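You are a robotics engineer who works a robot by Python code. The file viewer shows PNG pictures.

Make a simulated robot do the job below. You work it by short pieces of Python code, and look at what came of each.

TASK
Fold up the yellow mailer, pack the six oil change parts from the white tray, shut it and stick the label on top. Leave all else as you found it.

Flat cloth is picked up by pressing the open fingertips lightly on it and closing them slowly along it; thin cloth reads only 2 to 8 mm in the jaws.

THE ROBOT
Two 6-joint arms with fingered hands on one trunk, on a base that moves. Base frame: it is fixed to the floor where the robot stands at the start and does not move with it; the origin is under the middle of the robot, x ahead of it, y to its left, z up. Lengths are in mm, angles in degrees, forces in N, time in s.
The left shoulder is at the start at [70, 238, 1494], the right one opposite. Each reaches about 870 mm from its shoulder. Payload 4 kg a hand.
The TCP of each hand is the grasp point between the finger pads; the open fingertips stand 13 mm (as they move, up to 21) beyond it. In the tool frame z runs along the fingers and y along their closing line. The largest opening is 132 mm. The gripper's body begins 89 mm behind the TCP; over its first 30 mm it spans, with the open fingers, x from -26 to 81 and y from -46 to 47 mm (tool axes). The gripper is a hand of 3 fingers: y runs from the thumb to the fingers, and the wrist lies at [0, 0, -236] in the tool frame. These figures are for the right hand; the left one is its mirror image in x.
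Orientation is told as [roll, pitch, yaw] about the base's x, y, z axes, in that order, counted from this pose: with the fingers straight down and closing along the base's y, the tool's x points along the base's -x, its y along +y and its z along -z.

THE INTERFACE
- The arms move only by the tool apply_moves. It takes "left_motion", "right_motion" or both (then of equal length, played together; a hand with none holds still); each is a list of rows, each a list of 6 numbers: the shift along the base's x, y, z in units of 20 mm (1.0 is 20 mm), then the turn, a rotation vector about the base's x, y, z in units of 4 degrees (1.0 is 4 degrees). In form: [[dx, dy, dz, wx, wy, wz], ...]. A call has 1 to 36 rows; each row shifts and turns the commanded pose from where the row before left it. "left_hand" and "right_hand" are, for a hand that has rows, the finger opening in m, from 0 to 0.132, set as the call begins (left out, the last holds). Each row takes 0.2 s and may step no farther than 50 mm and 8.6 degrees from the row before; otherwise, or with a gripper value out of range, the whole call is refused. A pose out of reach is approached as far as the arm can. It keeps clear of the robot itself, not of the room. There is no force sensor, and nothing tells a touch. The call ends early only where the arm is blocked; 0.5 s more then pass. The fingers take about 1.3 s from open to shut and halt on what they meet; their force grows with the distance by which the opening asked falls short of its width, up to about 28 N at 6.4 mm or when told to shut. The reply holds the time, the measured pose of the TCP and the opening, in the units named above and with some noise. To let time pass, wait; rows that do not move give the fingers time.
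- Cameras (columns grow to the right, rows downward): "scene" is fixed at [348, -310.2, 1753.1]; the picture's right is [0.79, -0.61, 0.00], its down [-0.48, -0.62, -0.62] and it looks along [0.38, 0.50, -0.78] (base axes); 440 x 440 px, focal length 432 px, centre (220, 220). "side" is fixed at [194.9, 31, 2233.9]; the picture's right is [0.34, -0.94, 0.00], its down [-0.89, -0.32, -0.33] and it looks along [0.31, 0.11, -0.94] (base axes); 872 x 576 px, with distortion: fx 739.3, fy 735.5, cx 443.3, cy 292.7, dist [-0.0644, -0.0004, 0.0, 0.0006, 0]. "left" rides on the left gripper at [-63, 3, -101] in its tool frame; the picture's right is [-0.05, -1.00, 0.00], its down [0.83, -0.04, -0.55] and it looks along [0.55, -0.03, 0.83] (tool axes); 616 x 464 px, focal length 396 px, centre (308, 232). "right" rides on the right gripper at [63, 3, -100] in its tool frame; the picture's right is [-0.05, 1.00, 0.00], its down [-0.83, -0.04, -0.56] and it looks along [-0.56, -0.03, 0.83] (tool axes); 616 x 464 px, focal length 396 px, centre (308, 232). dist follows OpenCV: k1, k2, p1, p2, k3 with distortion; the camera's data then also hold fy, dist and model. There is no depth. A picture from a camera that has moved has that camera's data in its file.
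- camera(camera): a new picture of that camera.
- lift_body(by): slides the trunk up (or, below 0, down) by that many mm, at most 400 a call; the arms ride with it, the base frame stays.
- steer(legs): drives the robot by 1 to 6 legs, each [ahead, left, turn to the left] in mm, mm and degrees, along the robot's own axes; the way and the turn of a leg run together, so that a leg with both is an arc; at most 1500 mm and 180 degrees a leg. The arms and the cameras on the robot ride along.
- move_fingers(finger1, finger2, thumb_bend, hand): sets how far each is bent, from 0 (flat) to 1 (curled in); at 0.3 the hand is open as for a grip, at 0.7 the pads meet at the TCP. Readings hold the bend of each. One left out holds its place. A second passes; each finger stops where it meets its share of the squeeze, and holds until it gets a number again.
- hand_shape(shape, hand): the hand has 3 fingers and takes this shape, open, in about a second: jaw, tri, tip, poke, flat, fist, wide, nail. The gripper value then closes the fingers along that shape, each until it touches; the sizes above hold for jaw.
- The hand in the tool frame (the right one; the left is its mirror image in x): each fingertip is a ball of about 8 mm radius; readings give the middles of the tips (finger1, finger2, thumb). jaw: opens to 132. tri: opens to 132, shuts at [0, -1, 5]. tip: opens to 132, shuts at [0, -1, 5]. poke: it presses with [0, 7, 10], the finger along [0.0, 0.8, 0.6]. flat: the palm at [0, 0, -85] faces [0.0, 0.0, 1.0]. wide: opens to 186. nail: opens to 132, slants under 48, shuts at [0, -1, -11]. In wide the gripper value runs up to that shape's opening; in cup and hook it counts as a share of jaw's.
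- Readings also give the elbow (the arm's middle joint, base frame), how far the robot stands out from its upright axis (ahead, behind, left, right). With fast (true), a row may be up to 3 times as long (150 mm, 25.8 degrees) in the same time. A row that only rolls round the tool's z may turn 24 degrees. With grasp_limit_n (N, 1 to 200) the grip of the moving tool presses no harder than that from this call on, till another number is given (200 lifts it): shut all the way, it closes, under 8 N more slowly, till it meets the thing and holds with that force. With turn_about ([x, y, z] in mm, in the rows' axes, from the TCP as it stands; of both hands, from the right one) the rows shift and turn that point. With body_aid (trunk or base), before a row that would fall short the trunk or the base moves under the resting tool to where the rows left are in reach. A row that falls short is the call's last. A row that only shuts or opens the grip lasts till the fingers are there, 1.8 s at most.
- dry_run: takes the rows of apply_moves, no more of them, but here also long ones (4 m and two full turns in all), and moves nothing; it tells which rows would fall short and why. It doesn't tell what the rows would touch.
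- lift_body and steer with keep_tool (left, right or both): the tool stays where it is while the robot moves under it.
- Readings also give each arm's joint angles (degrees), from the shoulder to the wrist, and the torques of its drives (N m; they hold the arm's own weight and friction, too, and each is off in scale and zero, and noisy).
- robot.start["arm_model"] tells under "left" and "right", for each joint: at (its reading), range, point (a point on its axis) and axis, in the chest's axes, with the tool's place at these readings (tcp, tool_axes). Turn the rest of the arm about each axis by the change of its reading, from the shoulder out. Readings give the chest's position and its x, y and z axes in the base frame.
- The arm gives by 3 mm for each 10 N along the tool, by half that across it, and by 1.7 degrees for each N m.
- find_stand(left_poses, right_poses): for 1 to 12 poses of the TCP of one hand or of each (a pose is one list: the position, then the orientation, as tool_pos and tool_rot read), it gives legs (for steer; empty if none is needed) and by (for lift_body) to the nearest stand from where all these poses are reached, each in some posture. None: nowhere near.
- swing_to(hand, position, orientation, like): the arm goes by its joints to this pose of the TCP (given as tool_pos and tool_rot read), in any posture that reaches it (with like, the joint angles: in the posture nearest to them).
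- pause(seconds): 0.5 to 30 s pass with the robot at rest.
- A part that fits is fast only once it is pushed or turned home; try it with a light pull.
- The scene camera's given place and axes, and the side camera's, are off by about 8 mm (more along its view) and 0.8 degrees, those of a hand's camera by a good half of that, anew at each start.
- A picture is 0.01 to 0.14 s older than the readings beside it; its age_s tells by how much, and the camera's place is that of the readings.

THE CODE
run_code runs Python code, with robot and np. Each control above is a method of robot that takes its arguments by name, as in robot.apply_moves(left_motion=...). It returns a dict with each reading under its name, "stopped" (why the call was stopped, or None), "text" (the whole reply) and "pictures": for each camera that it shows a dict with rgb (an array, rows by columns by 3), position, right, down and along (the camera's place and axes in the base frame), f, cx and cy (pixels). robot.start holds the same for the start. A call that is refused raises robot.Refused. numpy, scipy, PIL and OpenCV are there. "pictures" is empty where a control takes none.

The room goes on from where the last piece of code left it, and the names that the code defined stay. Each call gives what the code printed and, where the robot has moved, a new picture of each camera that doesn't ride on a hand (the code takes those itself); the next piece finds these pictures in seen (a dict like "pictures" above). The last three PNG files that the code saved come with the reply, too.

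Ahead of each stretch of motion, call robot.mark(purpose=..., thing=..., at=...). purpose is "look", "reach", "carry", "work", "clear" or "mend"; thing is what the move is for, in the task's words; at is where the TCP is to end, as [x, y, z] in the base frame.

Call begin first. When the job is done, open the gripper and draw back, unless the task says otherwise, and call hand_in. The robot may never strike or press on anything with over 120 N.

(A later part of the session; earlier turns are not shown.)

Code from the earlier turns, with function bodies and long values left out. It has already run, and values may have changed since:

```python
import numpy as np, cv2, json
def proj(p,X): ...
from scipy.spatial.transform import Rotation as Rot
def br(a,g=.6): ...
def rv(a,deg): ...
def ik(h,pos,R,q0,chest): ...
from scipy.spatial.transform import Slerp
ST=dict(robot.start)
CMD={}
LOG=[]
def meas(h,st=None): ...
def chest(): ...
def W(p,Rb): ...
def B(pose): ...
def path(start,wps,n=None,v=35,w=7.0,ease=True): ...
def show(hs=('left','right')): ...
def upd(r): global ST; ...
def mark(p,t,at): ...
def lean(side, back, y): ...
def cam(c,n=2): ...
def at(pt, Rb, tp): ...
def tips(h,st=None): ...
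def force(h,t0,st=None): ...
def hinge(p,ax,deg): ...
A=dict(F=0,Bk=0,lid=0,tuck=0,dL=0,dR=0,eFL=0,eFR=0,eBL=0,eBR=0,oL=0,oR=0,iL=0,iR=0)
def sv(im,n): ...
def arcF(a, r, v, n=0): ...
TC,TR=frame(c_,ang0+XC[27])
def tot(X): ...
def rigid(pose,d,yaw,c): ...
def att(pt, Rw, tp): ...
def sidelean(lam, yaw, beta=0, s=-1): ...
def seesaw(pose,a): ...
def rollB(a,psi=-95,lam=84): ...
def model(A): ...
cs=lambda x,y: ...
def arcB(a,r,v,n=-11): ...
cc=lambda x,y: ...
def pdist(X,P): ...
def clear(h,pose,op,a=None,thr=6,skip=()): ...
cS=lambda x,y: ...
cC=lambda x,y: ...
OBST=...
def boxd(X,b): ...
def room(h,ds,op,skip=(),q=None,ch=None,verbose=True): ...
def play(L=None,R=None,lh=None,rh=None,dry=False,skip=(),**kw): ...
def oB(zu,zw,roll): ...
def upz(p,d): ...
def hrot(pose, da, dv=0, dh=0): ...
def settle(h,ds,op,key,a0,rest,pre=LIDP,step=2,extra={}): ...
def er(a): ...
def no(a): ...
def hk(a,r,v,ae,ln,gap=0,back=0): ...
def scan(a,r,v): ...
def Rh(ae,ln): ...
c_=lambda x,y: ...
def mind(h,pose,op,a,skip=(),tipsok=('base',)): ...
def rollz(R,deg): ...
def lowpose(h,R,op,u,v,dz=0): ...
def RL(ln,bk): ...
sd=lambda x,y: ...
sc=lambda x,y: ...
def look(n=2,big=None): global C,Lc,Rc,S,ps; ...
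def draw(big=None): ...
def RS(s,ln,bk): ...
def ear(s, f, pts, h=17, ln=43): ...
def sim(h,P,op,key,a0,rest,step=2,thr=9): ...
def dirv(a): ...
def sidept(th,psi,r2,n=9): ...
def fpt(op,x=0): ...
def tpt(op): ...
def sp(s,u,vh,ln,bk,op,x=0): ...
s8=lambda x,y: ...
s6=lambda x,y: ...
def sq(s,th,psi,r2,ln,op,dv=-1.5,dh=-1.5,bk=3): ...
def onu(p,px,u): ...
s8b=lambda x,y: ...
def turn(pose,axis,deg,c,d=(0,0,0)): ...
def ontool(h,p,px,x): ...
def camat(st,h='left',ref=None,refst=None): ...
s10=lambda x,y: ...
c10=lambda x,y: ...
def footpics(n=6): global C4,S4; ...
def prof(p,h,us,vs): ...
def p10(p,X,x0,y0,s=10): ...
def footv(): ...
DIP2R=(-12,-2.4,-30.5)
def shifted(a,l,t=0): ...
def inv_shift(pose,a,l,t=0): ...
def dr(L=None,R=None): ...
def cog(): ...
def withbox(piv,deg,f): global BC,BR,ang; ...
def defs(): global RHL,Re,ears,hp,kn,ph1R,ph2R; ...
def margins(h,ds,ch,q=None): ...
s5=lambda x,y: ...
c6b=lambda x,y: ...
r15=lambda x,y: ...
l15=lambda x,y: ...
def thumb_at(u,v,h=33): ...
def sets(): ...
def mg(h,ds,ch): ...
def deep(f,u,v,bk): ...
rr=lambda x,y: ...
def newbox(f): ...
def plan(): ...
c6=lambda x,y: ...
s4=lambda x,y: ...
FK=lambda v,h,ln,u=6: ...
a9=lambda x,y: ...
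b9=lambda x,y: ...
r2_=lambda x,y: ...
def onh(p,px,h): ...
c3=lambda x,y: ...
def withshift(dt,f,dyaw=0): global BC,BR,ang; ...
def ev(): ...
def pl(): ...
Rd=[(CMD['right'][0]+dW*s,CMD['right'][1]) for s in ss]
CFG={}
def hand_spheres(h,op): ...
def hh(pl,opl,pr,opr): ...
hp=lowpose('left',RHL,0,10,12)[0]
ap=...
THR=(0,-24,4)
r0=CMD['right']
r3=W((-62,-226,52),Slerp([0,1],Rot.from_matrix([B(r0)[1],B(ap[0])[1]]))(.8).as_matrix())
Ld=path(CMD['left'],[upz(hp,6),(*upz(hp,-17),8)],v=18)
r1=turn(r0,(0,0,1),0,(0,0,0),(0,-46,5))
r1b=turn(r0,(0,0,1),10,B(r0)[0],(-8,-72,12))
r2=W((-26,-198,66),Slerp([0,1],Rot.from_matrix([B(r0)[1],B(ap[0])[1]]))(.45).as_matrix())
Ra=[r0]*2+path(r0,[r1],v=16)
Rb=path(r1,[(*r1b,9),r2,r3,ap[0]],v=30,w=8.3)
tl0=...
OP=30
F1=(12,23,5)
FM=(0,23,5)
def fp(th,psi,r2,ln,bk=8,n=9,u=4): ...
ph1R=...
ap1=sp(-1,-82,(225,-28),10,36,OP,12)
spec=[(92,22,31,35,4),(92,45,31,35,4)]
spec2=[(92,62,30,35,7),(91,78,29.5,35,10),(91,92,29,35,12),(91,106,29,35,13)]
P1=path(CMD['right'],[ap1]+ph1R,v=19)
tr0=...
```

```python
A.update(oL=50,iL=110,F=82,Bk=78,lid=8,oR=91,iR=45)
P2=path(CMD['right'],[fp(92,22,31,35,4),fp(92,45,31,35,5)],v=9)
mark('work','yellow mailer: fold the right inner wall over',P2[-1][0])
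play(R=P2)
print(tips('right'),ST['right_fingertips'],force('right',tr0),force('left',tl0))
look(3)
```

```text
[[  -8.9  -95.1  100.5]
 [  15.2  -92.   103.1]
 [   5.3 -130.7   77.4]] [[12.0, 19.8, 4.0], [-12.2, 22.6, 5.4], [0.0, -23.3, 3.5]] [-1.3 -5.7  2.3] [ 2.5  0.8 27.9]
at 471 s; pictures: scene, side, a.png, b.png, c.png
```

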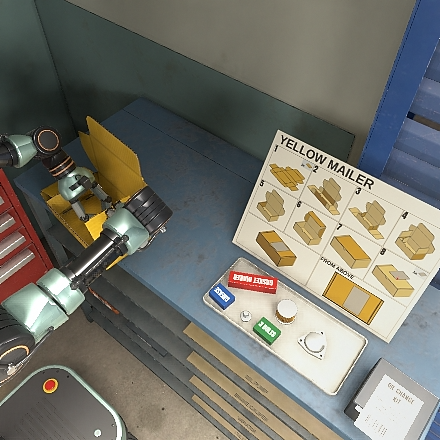

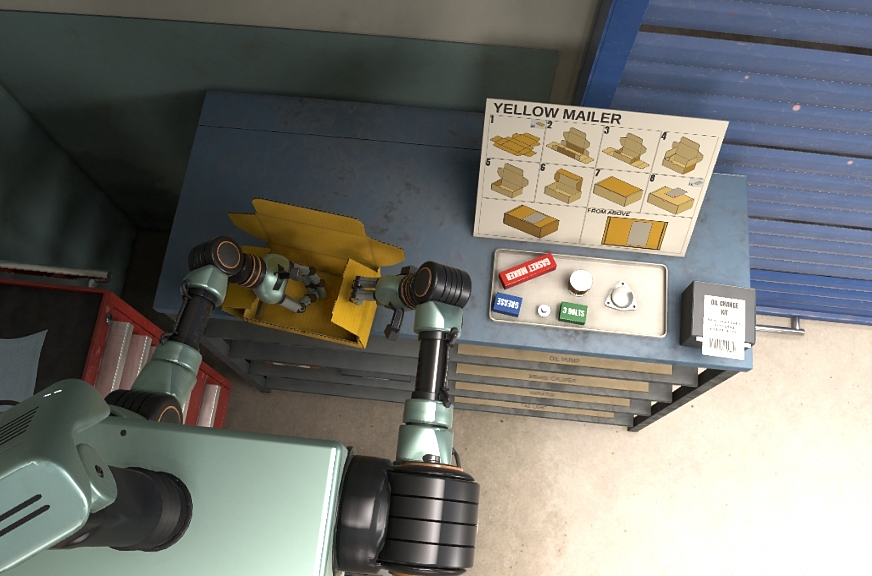

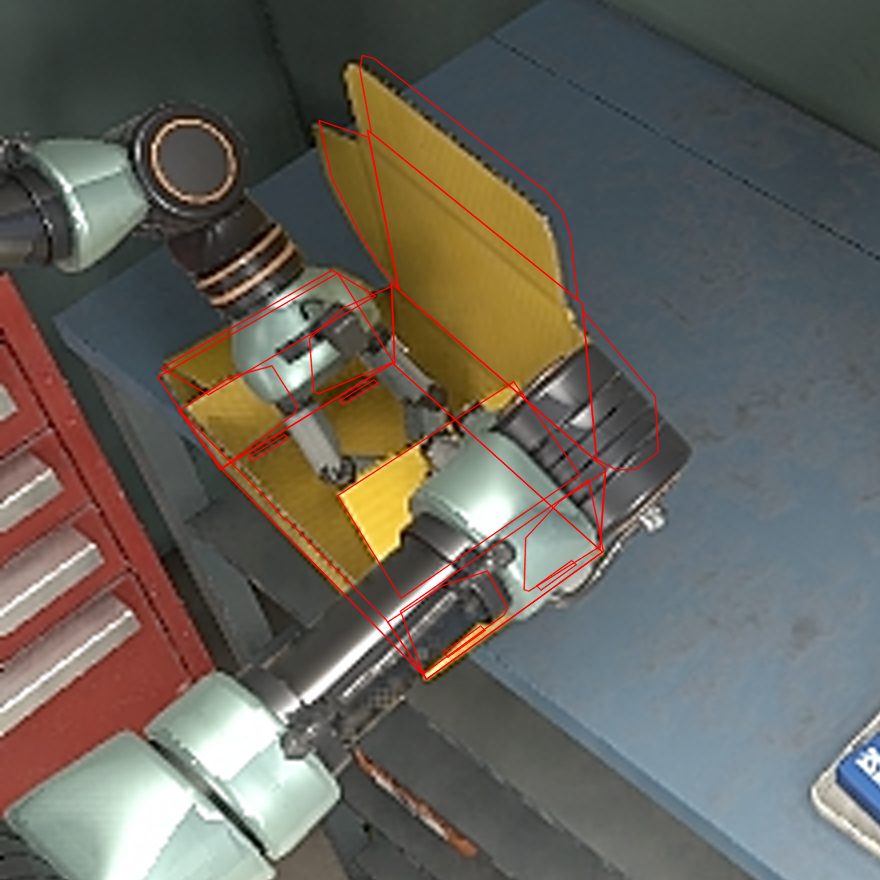

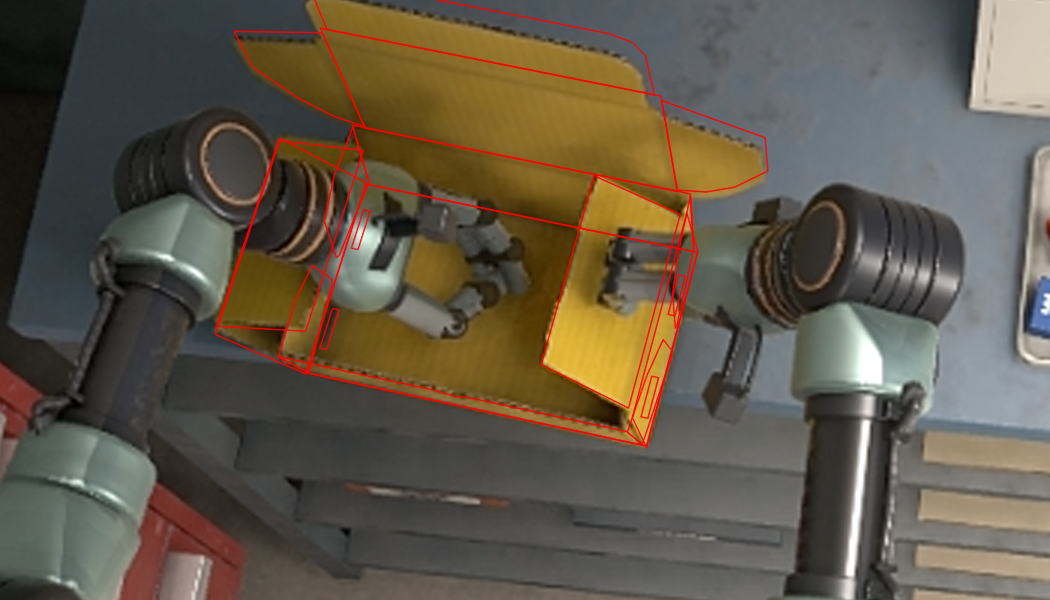

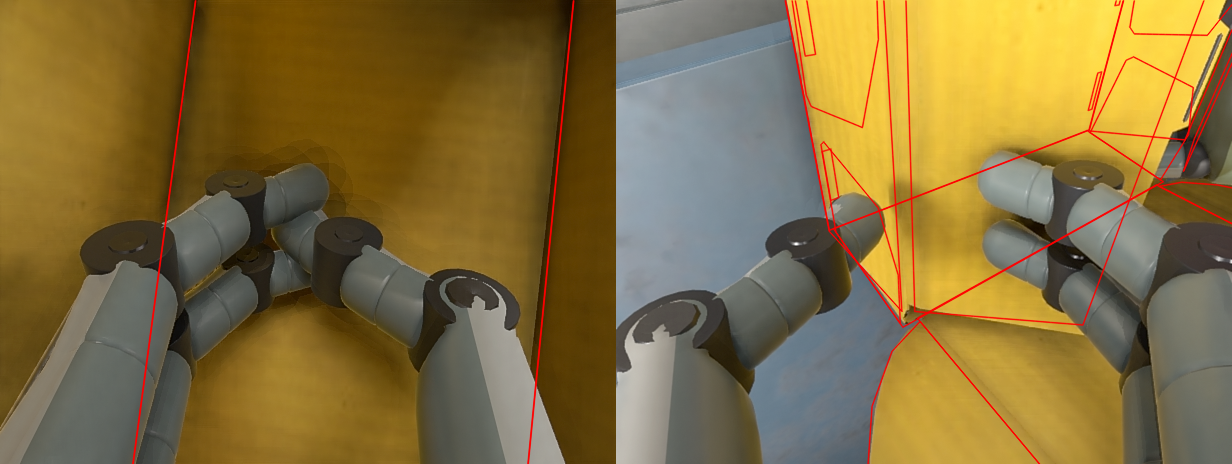

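```python
r=upd(robot.move_fingers(finger1=0.59,finger2=1.0,hand='right'));print(ST['right_fingertips'],tips('right'))
CFG['right']=(23,24)
def fq(th,psi,r2,ln,bk,n=9,u=-8):
    vh=sidept(th,psi,r2,n);return at((u,-vh[0],vh[1]),RS(-1,ln,bk),F1)
wp=[fq(92,62,31,35,7),fq(91,78,31,35,10),fq(91,92,31,35,12)]
for d in wp:
    p,R=B(d);print((p+R@THR).round(),(p+R@F1).round(),margins('right',[d],chest()))
P3=path(CMD['right'],wp,v=8)
play(R=P3)
A.update(iR=90,lid=9.5,Bk=81,F=84)
print(tips('right'),ST['right_fingertips'],force('right',tr0),force('left',tl0))
look(3)
```

```text
[[11.6, 24.9, 7.4], [-12.0, 7.4, 2.0], [0.0, -23.3, 3.5]] [[  -7.9  -87.   103.7]
 [  16.1 -104.4  100. ]
 [   5.8 -128.6   80. ]]
[   7. -122.   72.] [ -8. -83.  96.] [np.float64(3.7)]
[   8. -118.   66.] [ -8. -79.  89.] [np.float64(2.6)]
[   9. -115.   58.] [ -8. -75.  81.] [np.float64(1.9)]
[[  -8.8  -74.    82.5]
 [  15.9  -90.3   82.4]
 [   8.4 -116.1   60. ]] [[12.1, 23.8, 6.9], [-12.0, 7.4, 2.0], [0.0, -25.4, 4.1]] [-2.1 -8.1  7.3] [ 3.7  0.9 26.5]
at 474 s; pictures: scene, side, a.png, b.png, c.png
```

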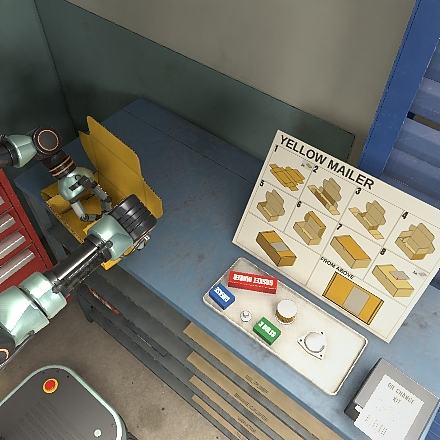

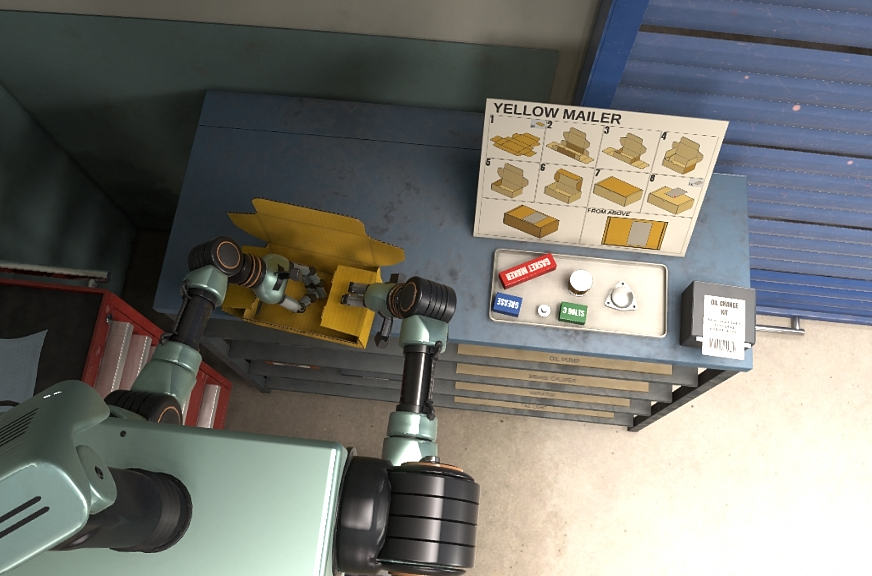

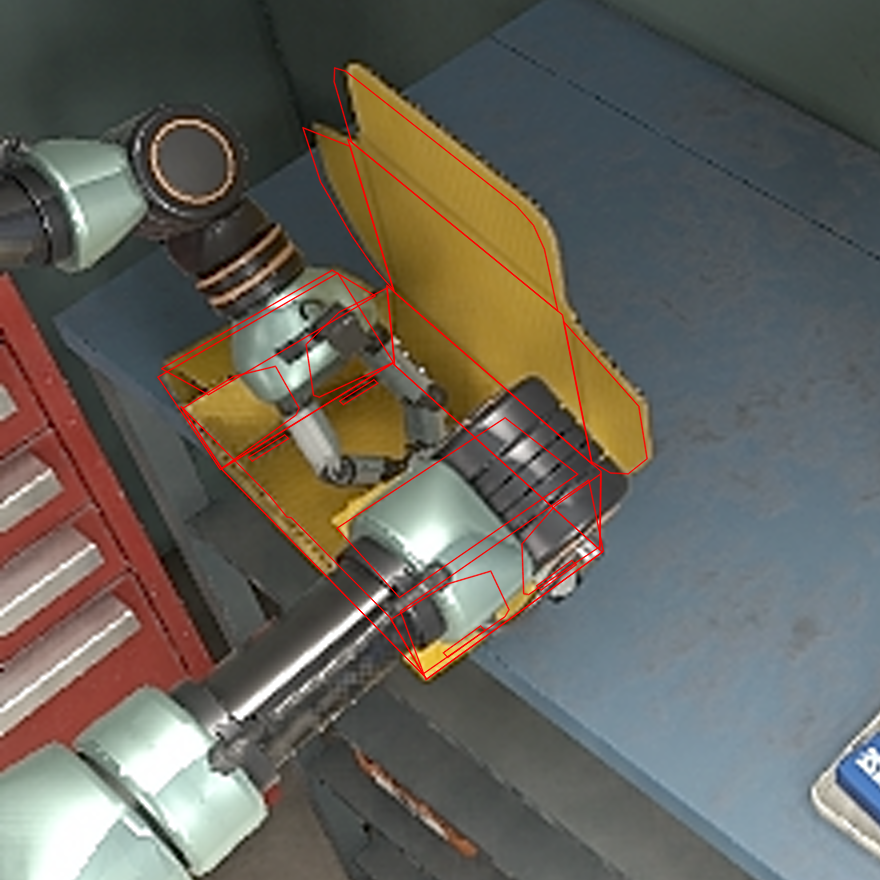

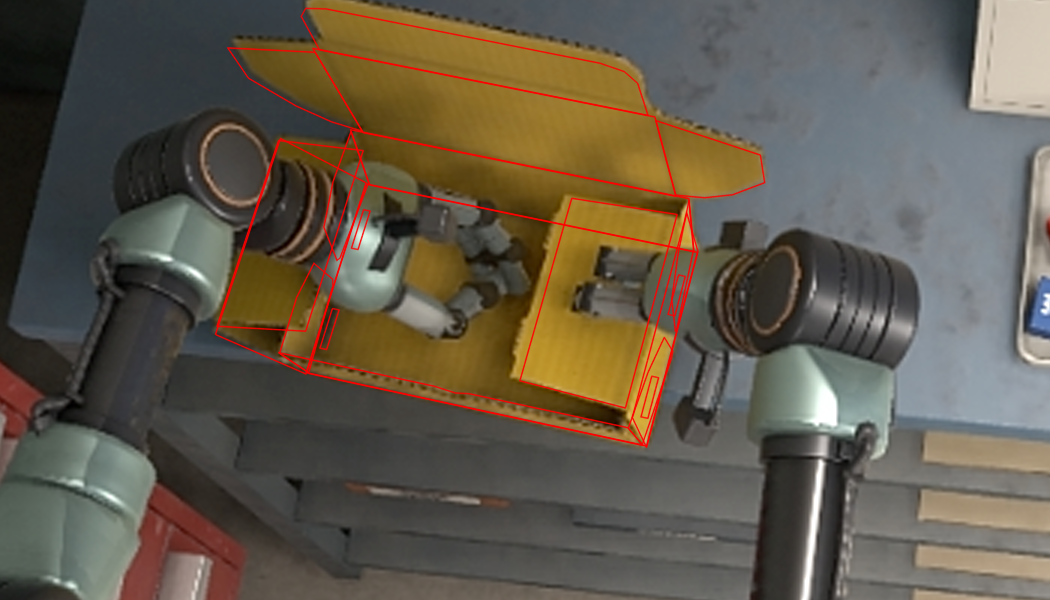

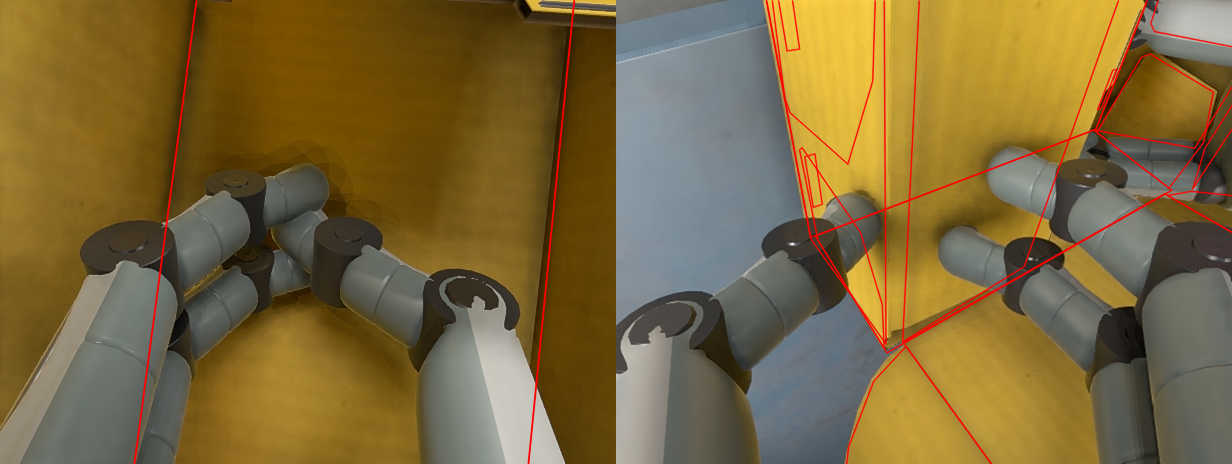

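```python
d=at((-8,-79,86),RS(-1,34,20),F1);p,R=B(d)
print('thumb',(p+R@THR).round(),[(p+R@np.array((-12,y,z))).round() for y,z in((7.4,2),(-5,-5),(-18,-17))],margins('right',[d],chest()))
mark('mend','right inner wall of the mailer',d[0])
play(R=path(CMD['right'],[d],n=2,ease=False))
r=upd(robot.move_fingers(finger2=1.0,hand='right'));print(ST['right_fingertips'],tips('right'))
A.update(iR=80,oR=91);look(2)
```

```text
thumb [  12. -119.   67.] [array([ 17., -94.,  89.]), array([  17., -108.,   88.]), array([  16., -125.,   91.])] [-1]
[[11.3, 24.4, 7.1], [-12.3, -20.6, -18.7], [0.0, -25.4, 4.1]] [[  -9.6  -75.1   85.7]
 [  13.5 -126.9   91.5]
 [   9.4 -118.7   66.8]]
at 475 s; pictures: scene, side, a.png, b.png, c.png
```

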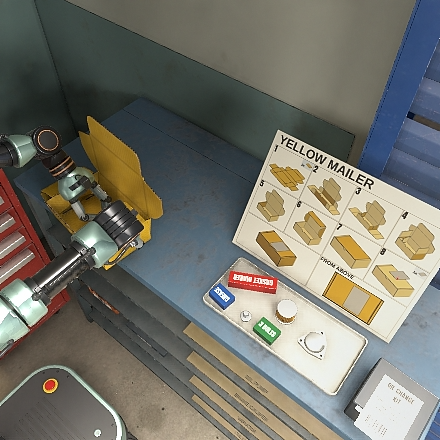

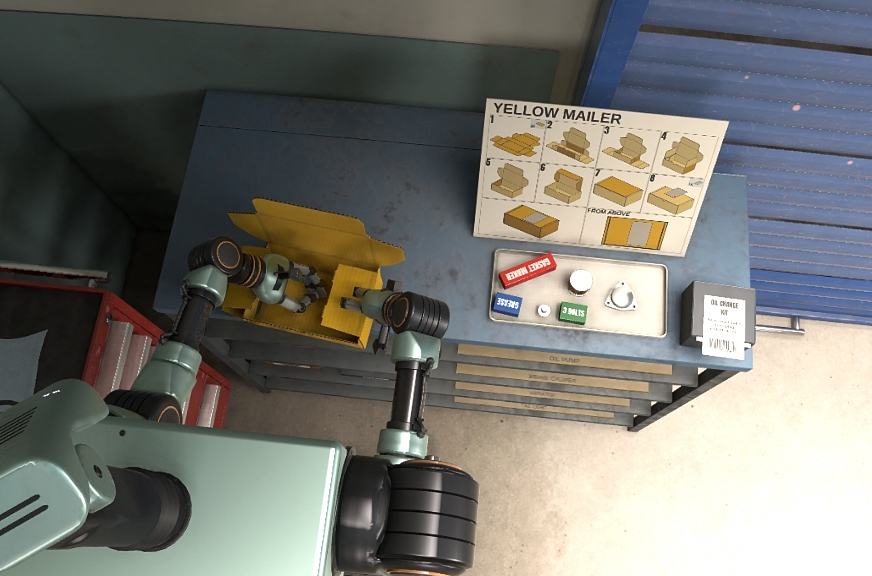

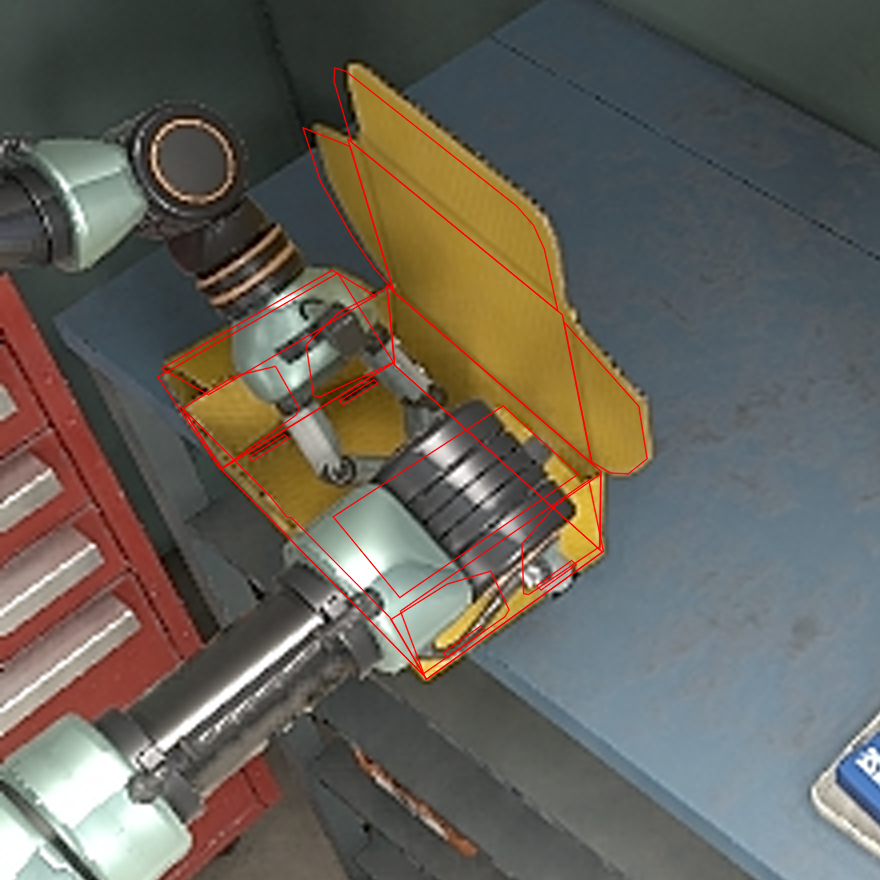

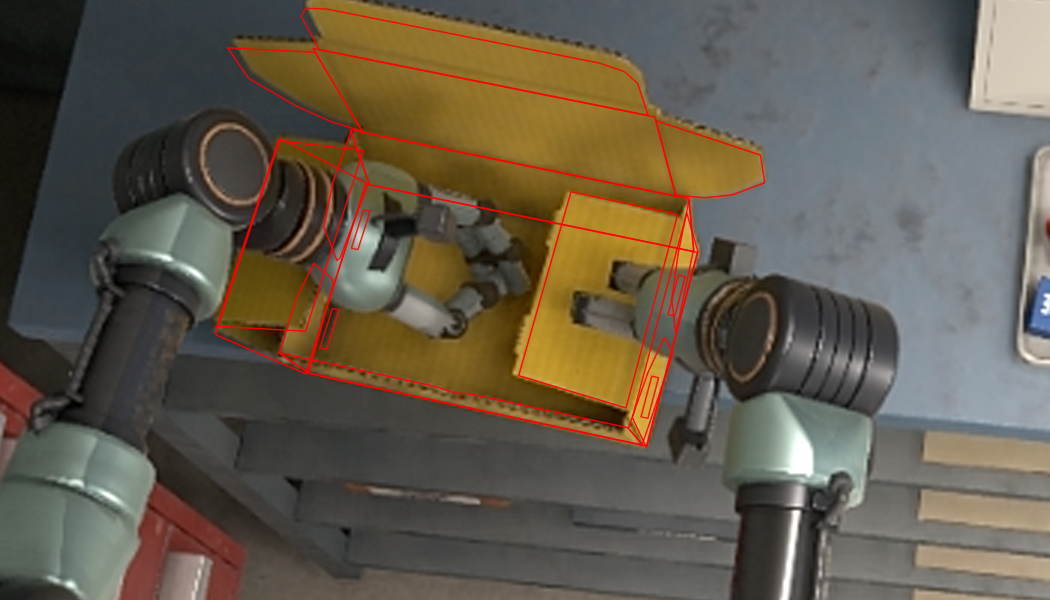

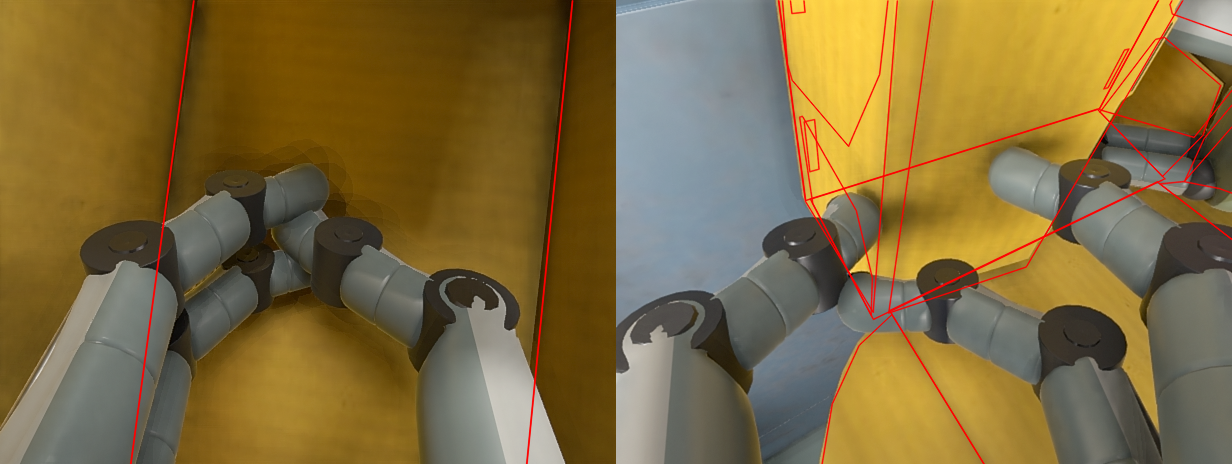

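```python
THR=np.array((0,-25.4,4.1));F1=np.array((11.5,24.4,7))
TK=lambda v,h,ln,bk=14,u=7:at((u,v,h),RS(-1,ln,bk),THR)
d=TK(-120,48,33);p,R=B(d);print('f1',(p+R@F1).round(),'kn',(p+R@np.array(DIP2R)).round(),margins('right',[d],chest()))
mark('work','yellow mailer: fold the right inner wall over',d[0])
play(R=path(CMD['right'],[d],v=6))
A.update(iR=110,oR=91,Bk=84,F=85);print(ST['right_fingertips'],tips('right'),force('right',tr0));look(3)
```

```text
f1 [-10. -76.  69.] kn [   9. -119.   91.] [np.float64(0.9)]
[[11.7, 26.6, 6.2], [-11.6, -22.2, -38.7], [0.0, -25.4, 4.1]] [[ -11.4  -73.9   73.8]
 [   8.3 -139.2   90.7]
 [   6.2 -118.9   51.2]] [ 1.2 -3.7  8.6]
at 477 s; pictures: scene, side, a.png, b.png, c.png
```

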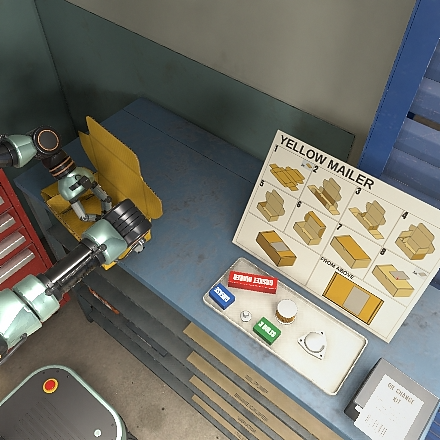

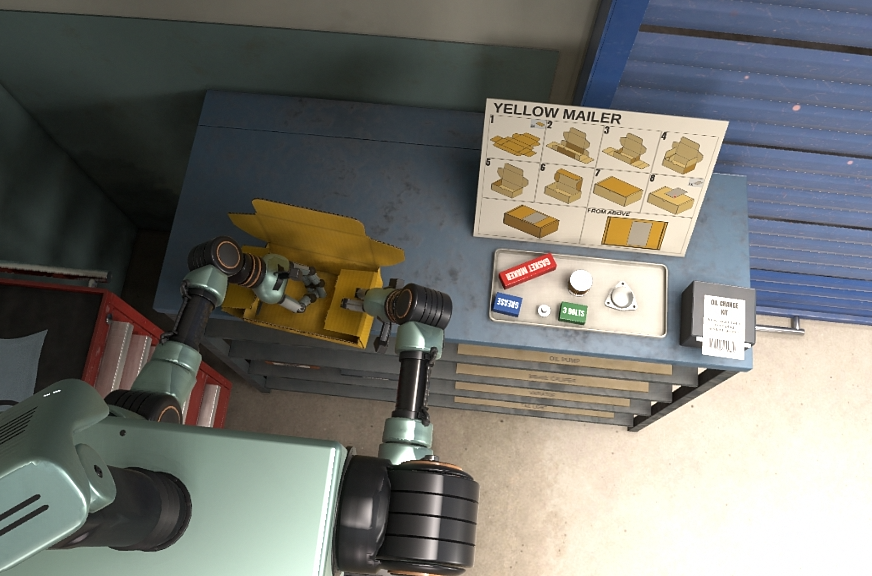

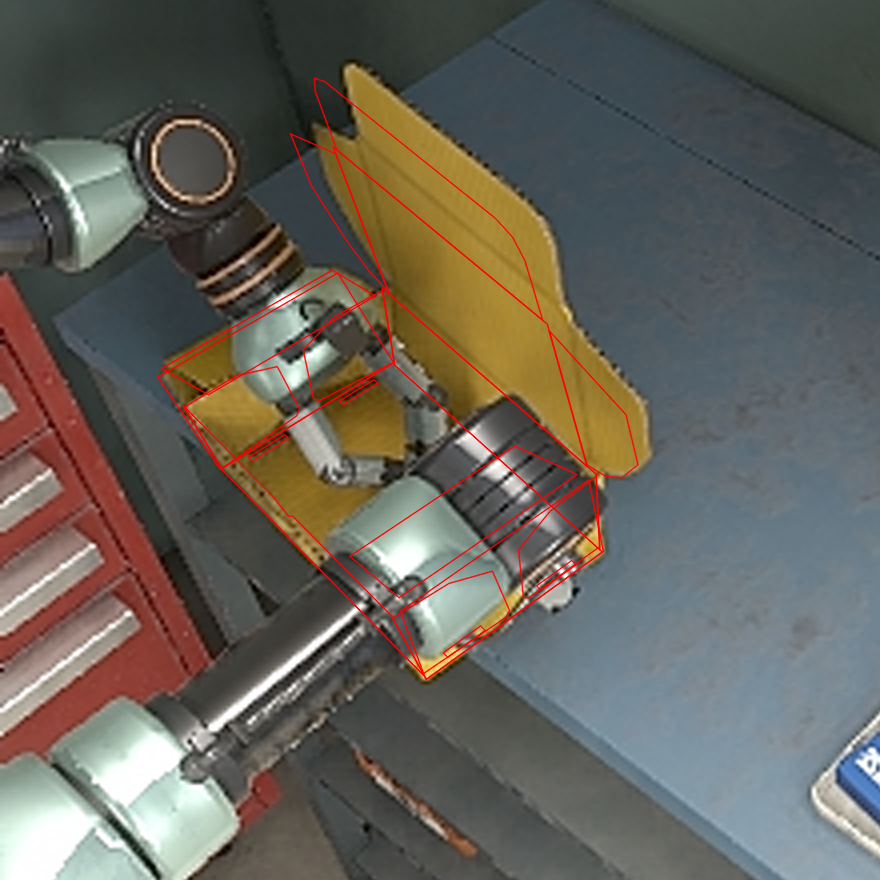

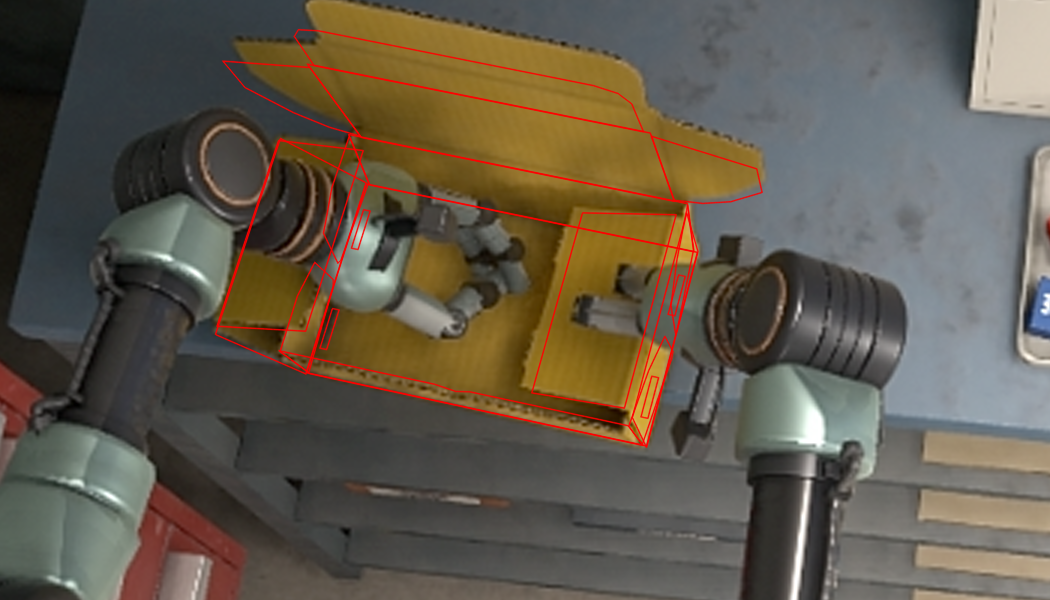

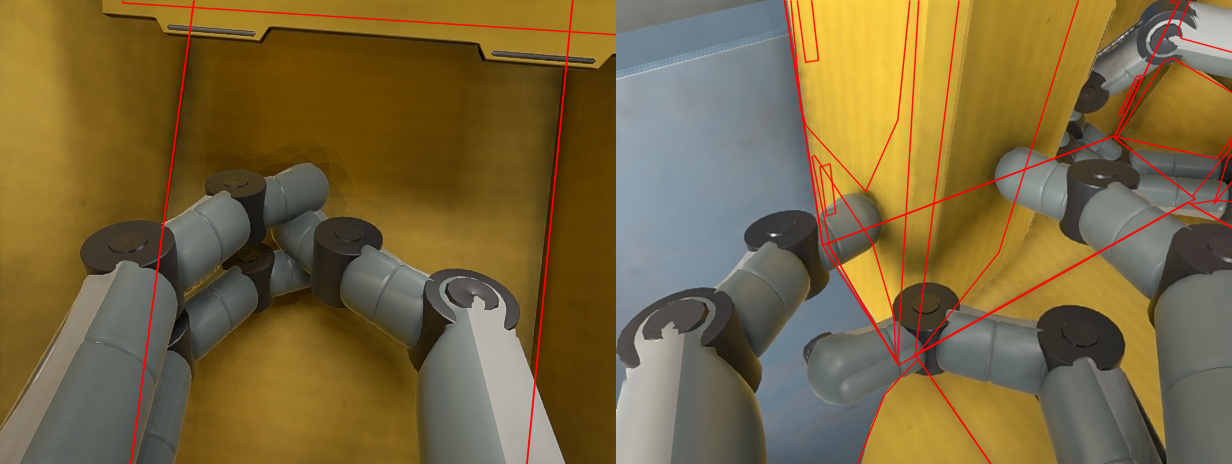

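```python
A.update(iR=106,oR=94,Bk=79,F=82.5,lid=9)
RL=RS(1,33,12);S_,nm=hand_spheres('left',0);Z=(S_[:,:3]@RL.T)[:,2]-S_[:,3];i=Z.argmin();print(nm[i],S_[i]);TL=S_[i,:3]
lp=at((0,111,84),RL,TL);print(clear('left',upz(lp,3),0,thr=8))
rp=[TK(-121,h,ln) for h,ln in((48,33),(42,16),(22,14),(20,6))]
for a,l,t in((0,0,0),(0,0,7),(0,0,9),(0,0,11),(0,30,6),(0,70,0)):
    ch=shifted(a,l,t);print(a,l,t,[float(x) for x in margins('right',rp,ch)],[float(x) for x in margins('left',[lp,upz(lp,-22)],ch)],ik('right',*rp[-1],ST['right_joint angles'],ch)[0].round())
m1=W((-6,20,78),lean(37,11,(1,0,0)));l3=upz(lp,16)
mm=W((-14,70,120),Slerp([0,1],Rot.from_matrix([B(m1)[1],RL]))(.5).as_matrix())
Ld=path(CMD['left'],[upz(hp,4),m1,mm,l3],v=24,w=8.3)
print([(clear('left',d,0,thr=7),hh(d,0,meas('right'),30)[0]) for d in Ld[1:]]);print(margins('left',Ld,chest()))
```

```text
Atip [-12.    1.    4.7   8. ]
['iL:Atip -0']
0 0 0 [1.1, -39.0, -42.0, -62.0] [14.7, 14.4] [  1.  -9.   0.  83.   9. -73. -88.]
0 0 7 [9.0, -11.0, -14.0, -33.0] [6.3, 6.5] [ -3.  -9.   0.  90.   1. -73. -80.]
0 0 9 [11.5, -4.0, -6.0, -26.0] [4.1, 4.4] [ -4.  -9.   0.  92.  -2. -73. -77.]
0 0 11 [13.9, 1.1, 0.3, -18.0] [2.0, 2.4] [ -6.  -9.   0.  93.  -4. -73. -75.]
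0 30 6 [13.4, 0.9, 0.1, -19.0] [3.3, 3.6] [ -4.  -9.   0.  92.  -2. -73. -80.]
0 70 0 [13.1, 1.3, 0.5, -18.0] [4.3, 4.6] [ -1.  -9.   0.  89.  -1. -74. -86.]
[([], 68), ([], 66), ([], 70), ([], 78), ([], 87), ([], 96), ([], 106), ([], 115), ([], 124), ([], 132), ([], 140), ([], 148), ([], 155), ([], 163), ([], 171), ([], 175)]
[np.float64(1.9), np.float64(1.9), np.float64(2.3), np.float64(2.9), np.float64(3.8), np.float64(4.8), np.float64(5.8), np.float64(6.8), np.float64(7.9), np.float64(9.1), np.float64(10.1), np.float64(11.0), np.float64(11.9), np.float64(12.8), np.float64(13.6), np.float64(14.5), np.float64(14.9)]
at 477 s; pictures: none, as the robot has not moved
```

```python
print(OBST,[ (l['time_s'],l['stands out']) for l in LOG[:2]],ST['stands out'],'robot in table',tot(np.r_[ST['robot x, y, heading'][:2],882]),'heading vs table',ST['robot x, y, heading'][2]-np.degrees(np.arctan2(TR[1,0],TR[0,0])))
C0=cam('scene',3);S0=cam('side',3)
x,y,hd=ST['robot x, y, heading'];Rz=rv((0,0,1),hd)
for nm,p,s_ in(('a.png',C0,2),('b.png',S0,1.3)):
    im=cv2.resize(br(p['rgb'],.7),None,fx=s_,fy=s_,interpolation=cv2.INTER_CUBIC).copy()
    def ln(a,b,c):
        X=np.linspace(a,b,20);uv=proj(p,X)*s_;cv2.polylines(im,[uv.astype(np.int32)],False,c,1)
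    T2=lambda u,v,z:TC+TR@np.array([u,v,0])+[0,0,z-TC[2]]
    for z in(0,300,960):ln(T2(-150,372,z),T2(-900,372,z),(0,255,0))
    ln(T2(-150,372,0),T2(-150,372,960),(0,255,0))
    for z in(250,):
        P=[np.r_[x,y,z]+Rz@[a,b,0] for a,b in((262,262),(262,-262),(-262,-262),(-262,262),(262,262))]
        for i in range(4):ln(P[i],P[i+1],(255,0,255))
    sv(im,nm)
```

```text
{'chest': ((-1000, 372, -900), (-150, 900, 82)), 'bar': ((-140, 415, -20), (-100, 900, 30)), 'table': ((-171, -835, -880), (335, 330, -2.5)), 'tray': ((-130, -672, -3), (25, -328, 42)), 'disp': ((-178, -825, -3), (-25, -695, 72))} [(0.9, [470.0, 235.0, 628.0, 322.0]), (5.6, [569.0, 235.0, 298.0, 298.0])] [525.0, 262.0, 298.0, 301.0] robot in table [-593.2  -28.7   -0.6] heading vs table 0.07136678447664835
at 477 s; pictures: a.png, b.png
```

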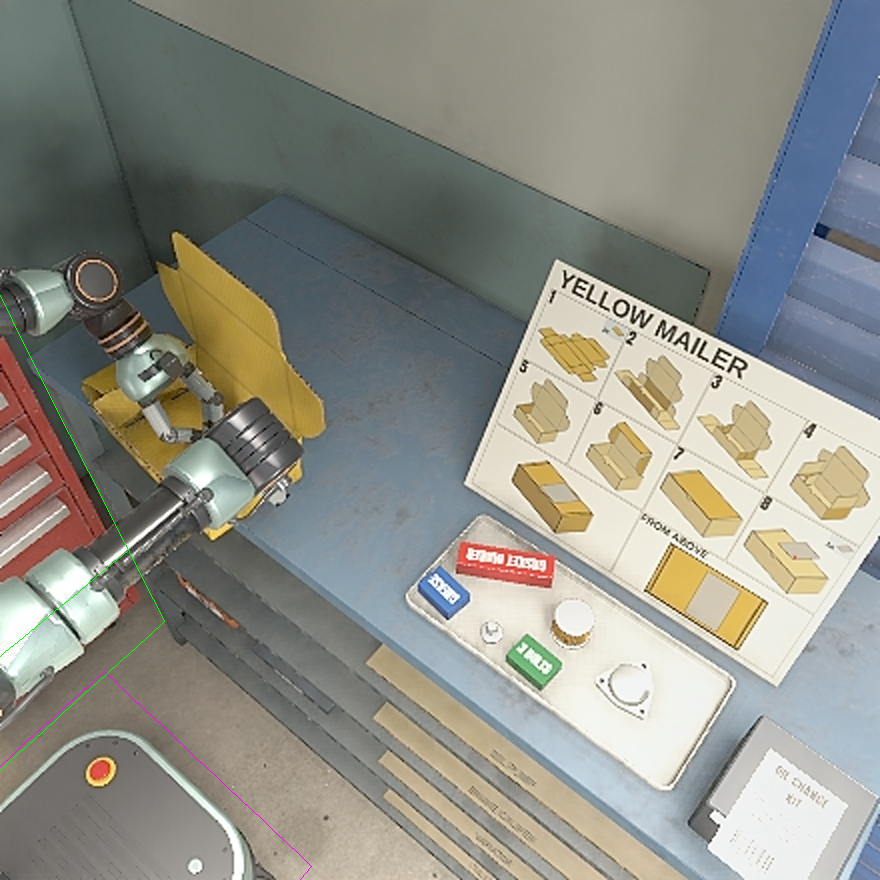

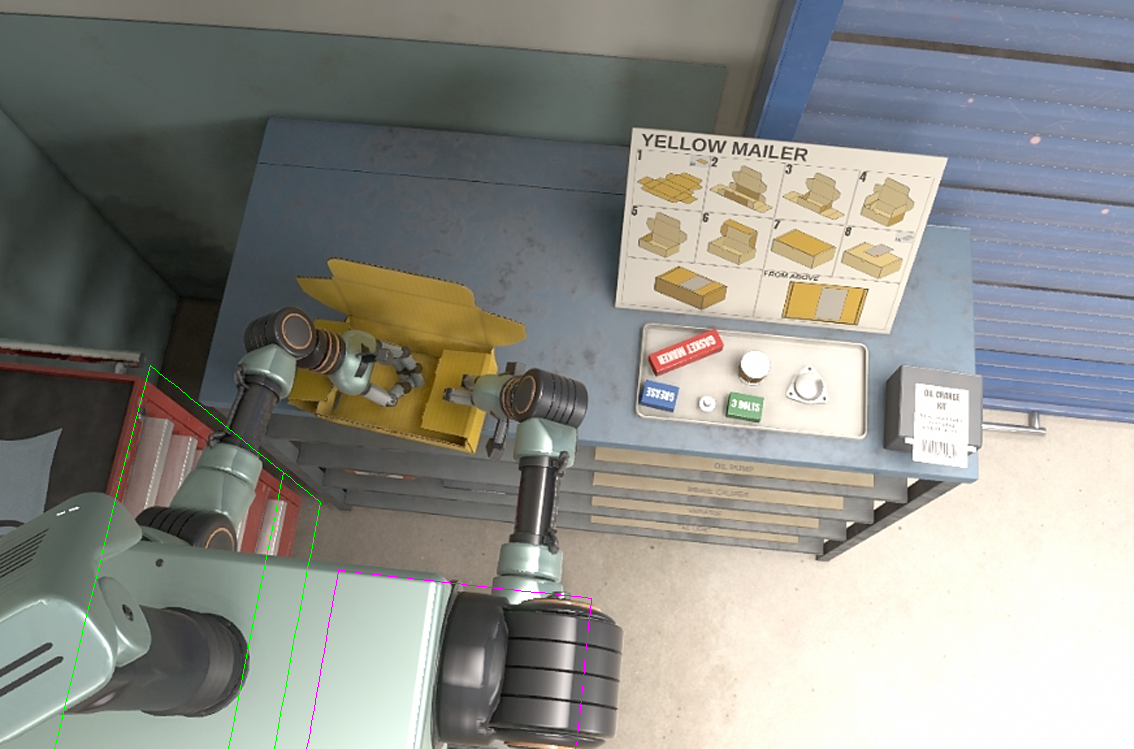

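```python
RL=RS(1,37,12);Z=(S_[:,:3]@RL.T)[:,2]-S_[:,3];i=Z.argmin();TL=S_[i,:3];print(nm[i])
lp=at((0,111,84),RL,TL);l3=upz(lp,14)
ch=shifted(0,92,0);print([float(x) for x in margins('right',rp,ch)],[float(x) for x in margins('left',[l3,lp,upz(lp,-22)],ch)],room('left',[l3,upz(lp,-22)],0,ch=ch),clear('left',upz(lp,-8),0,{'iL':118},thr=6))
mm=W((-14,70,120),Slerp([0,1],Rot.from_matrix([B(m1)[1],RL]))(.5).as_matrix())
Ld=path(CMD['left'],[upz(hp,4),m1,mm,l3],v=24,w=8.3)
Rd=path(CMD['right'],[TK(-121.5,47,33)],n=2,ease=False)
if play(L=Ld,R=Rd,dry=True):
    mark('reach','yellow mailer: hold its left end down',lp[0])
    play(L=Ld,R=Rd);print(tips('right'),ST['right_fingertips'],force('right',tr0));look(3)
```

```text
Traceback (most recent call last):
  File "code247", line 1, in <module>
    RL=RS(1,37,12);Z=(S_[:,:3]@RL.T)[:,2]-S_[:,3];i=Z.argmin();TL=S_[i,:3];print(nm[i])
                                                                                 ~~^^^
IndexError: string index out of range
at 477 s; pictures: none, as the robot has not moved
```

```python
Sl_,nml=hand_spheres('left',0)
RL=RS(1,37,12);Z=(Sl_[:,:3]@RL.T)[:,2]-Sl_[:,3];i=Z.argmin();TL=Sl_[i,:3];print(nml[i])
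lp=at((0,111,84),RL,TL);l3=upz(lp,14)
ch=shifted(0,92,0);print([float(x) for x in margins('right',rp,ch)],[float(x) for x in margins('left',[l3,lp,upz(lp,-22)],ch)],room('left',[l3,upz(lp,-22)],0,ch=ch),clear('left',upz(lp,-8),0,{'iL':118},thr=6))
mm=W((-14,70,120),Slerp([0,1],Rot.from_matrix([B(m1)[1],RL]))(.5).as_matrix())
Ld=path(CMD['left'],[upz(hp,4),m1,mm,l3],v=24,w=8.3)
Rd=path(CMD['right'],[TK(-121.5,47,33)],n=2,ease=False)
if play(L=Ld,R=Rd,dry=True):
    mark('reach','yellow mailer: hold its left end down',lp[0])
    play(L=Ld,R=Rd);print(tips('right'),ST['right_fingertips'],force('right',tr0));look(3)
```

```text
Atip
left room {}
[16.9, 5.2, 4.1, -4.0] [3.0, 3.2, 3.6] {} ['iL:Atip -4']
left room {}
right room {}
left rows 17 ik err 0.0 margin 2 maxstep 9 end q [  10.    7.    0.   83.   45.  -87. -102.] []
right rows 17 ik err 0.0 margin 1 maxstep 1 end q [ -4.  -8.   0.  92.  24. -74. -93.] []
every row is in reach

[[ -10.8  -75.9   69.1]
 [   9.3 -140.2   87.2]
 [   7.1 -120.    47.6]] [[12.4, 25.2, 6.5], [-11.6, -22.2, -38.7], [0.0, -25.4, 4.1]] [-0.9 -4.4  6.7]
at 481 s; pictures: scene, side, a.png, b.png, c.png
```

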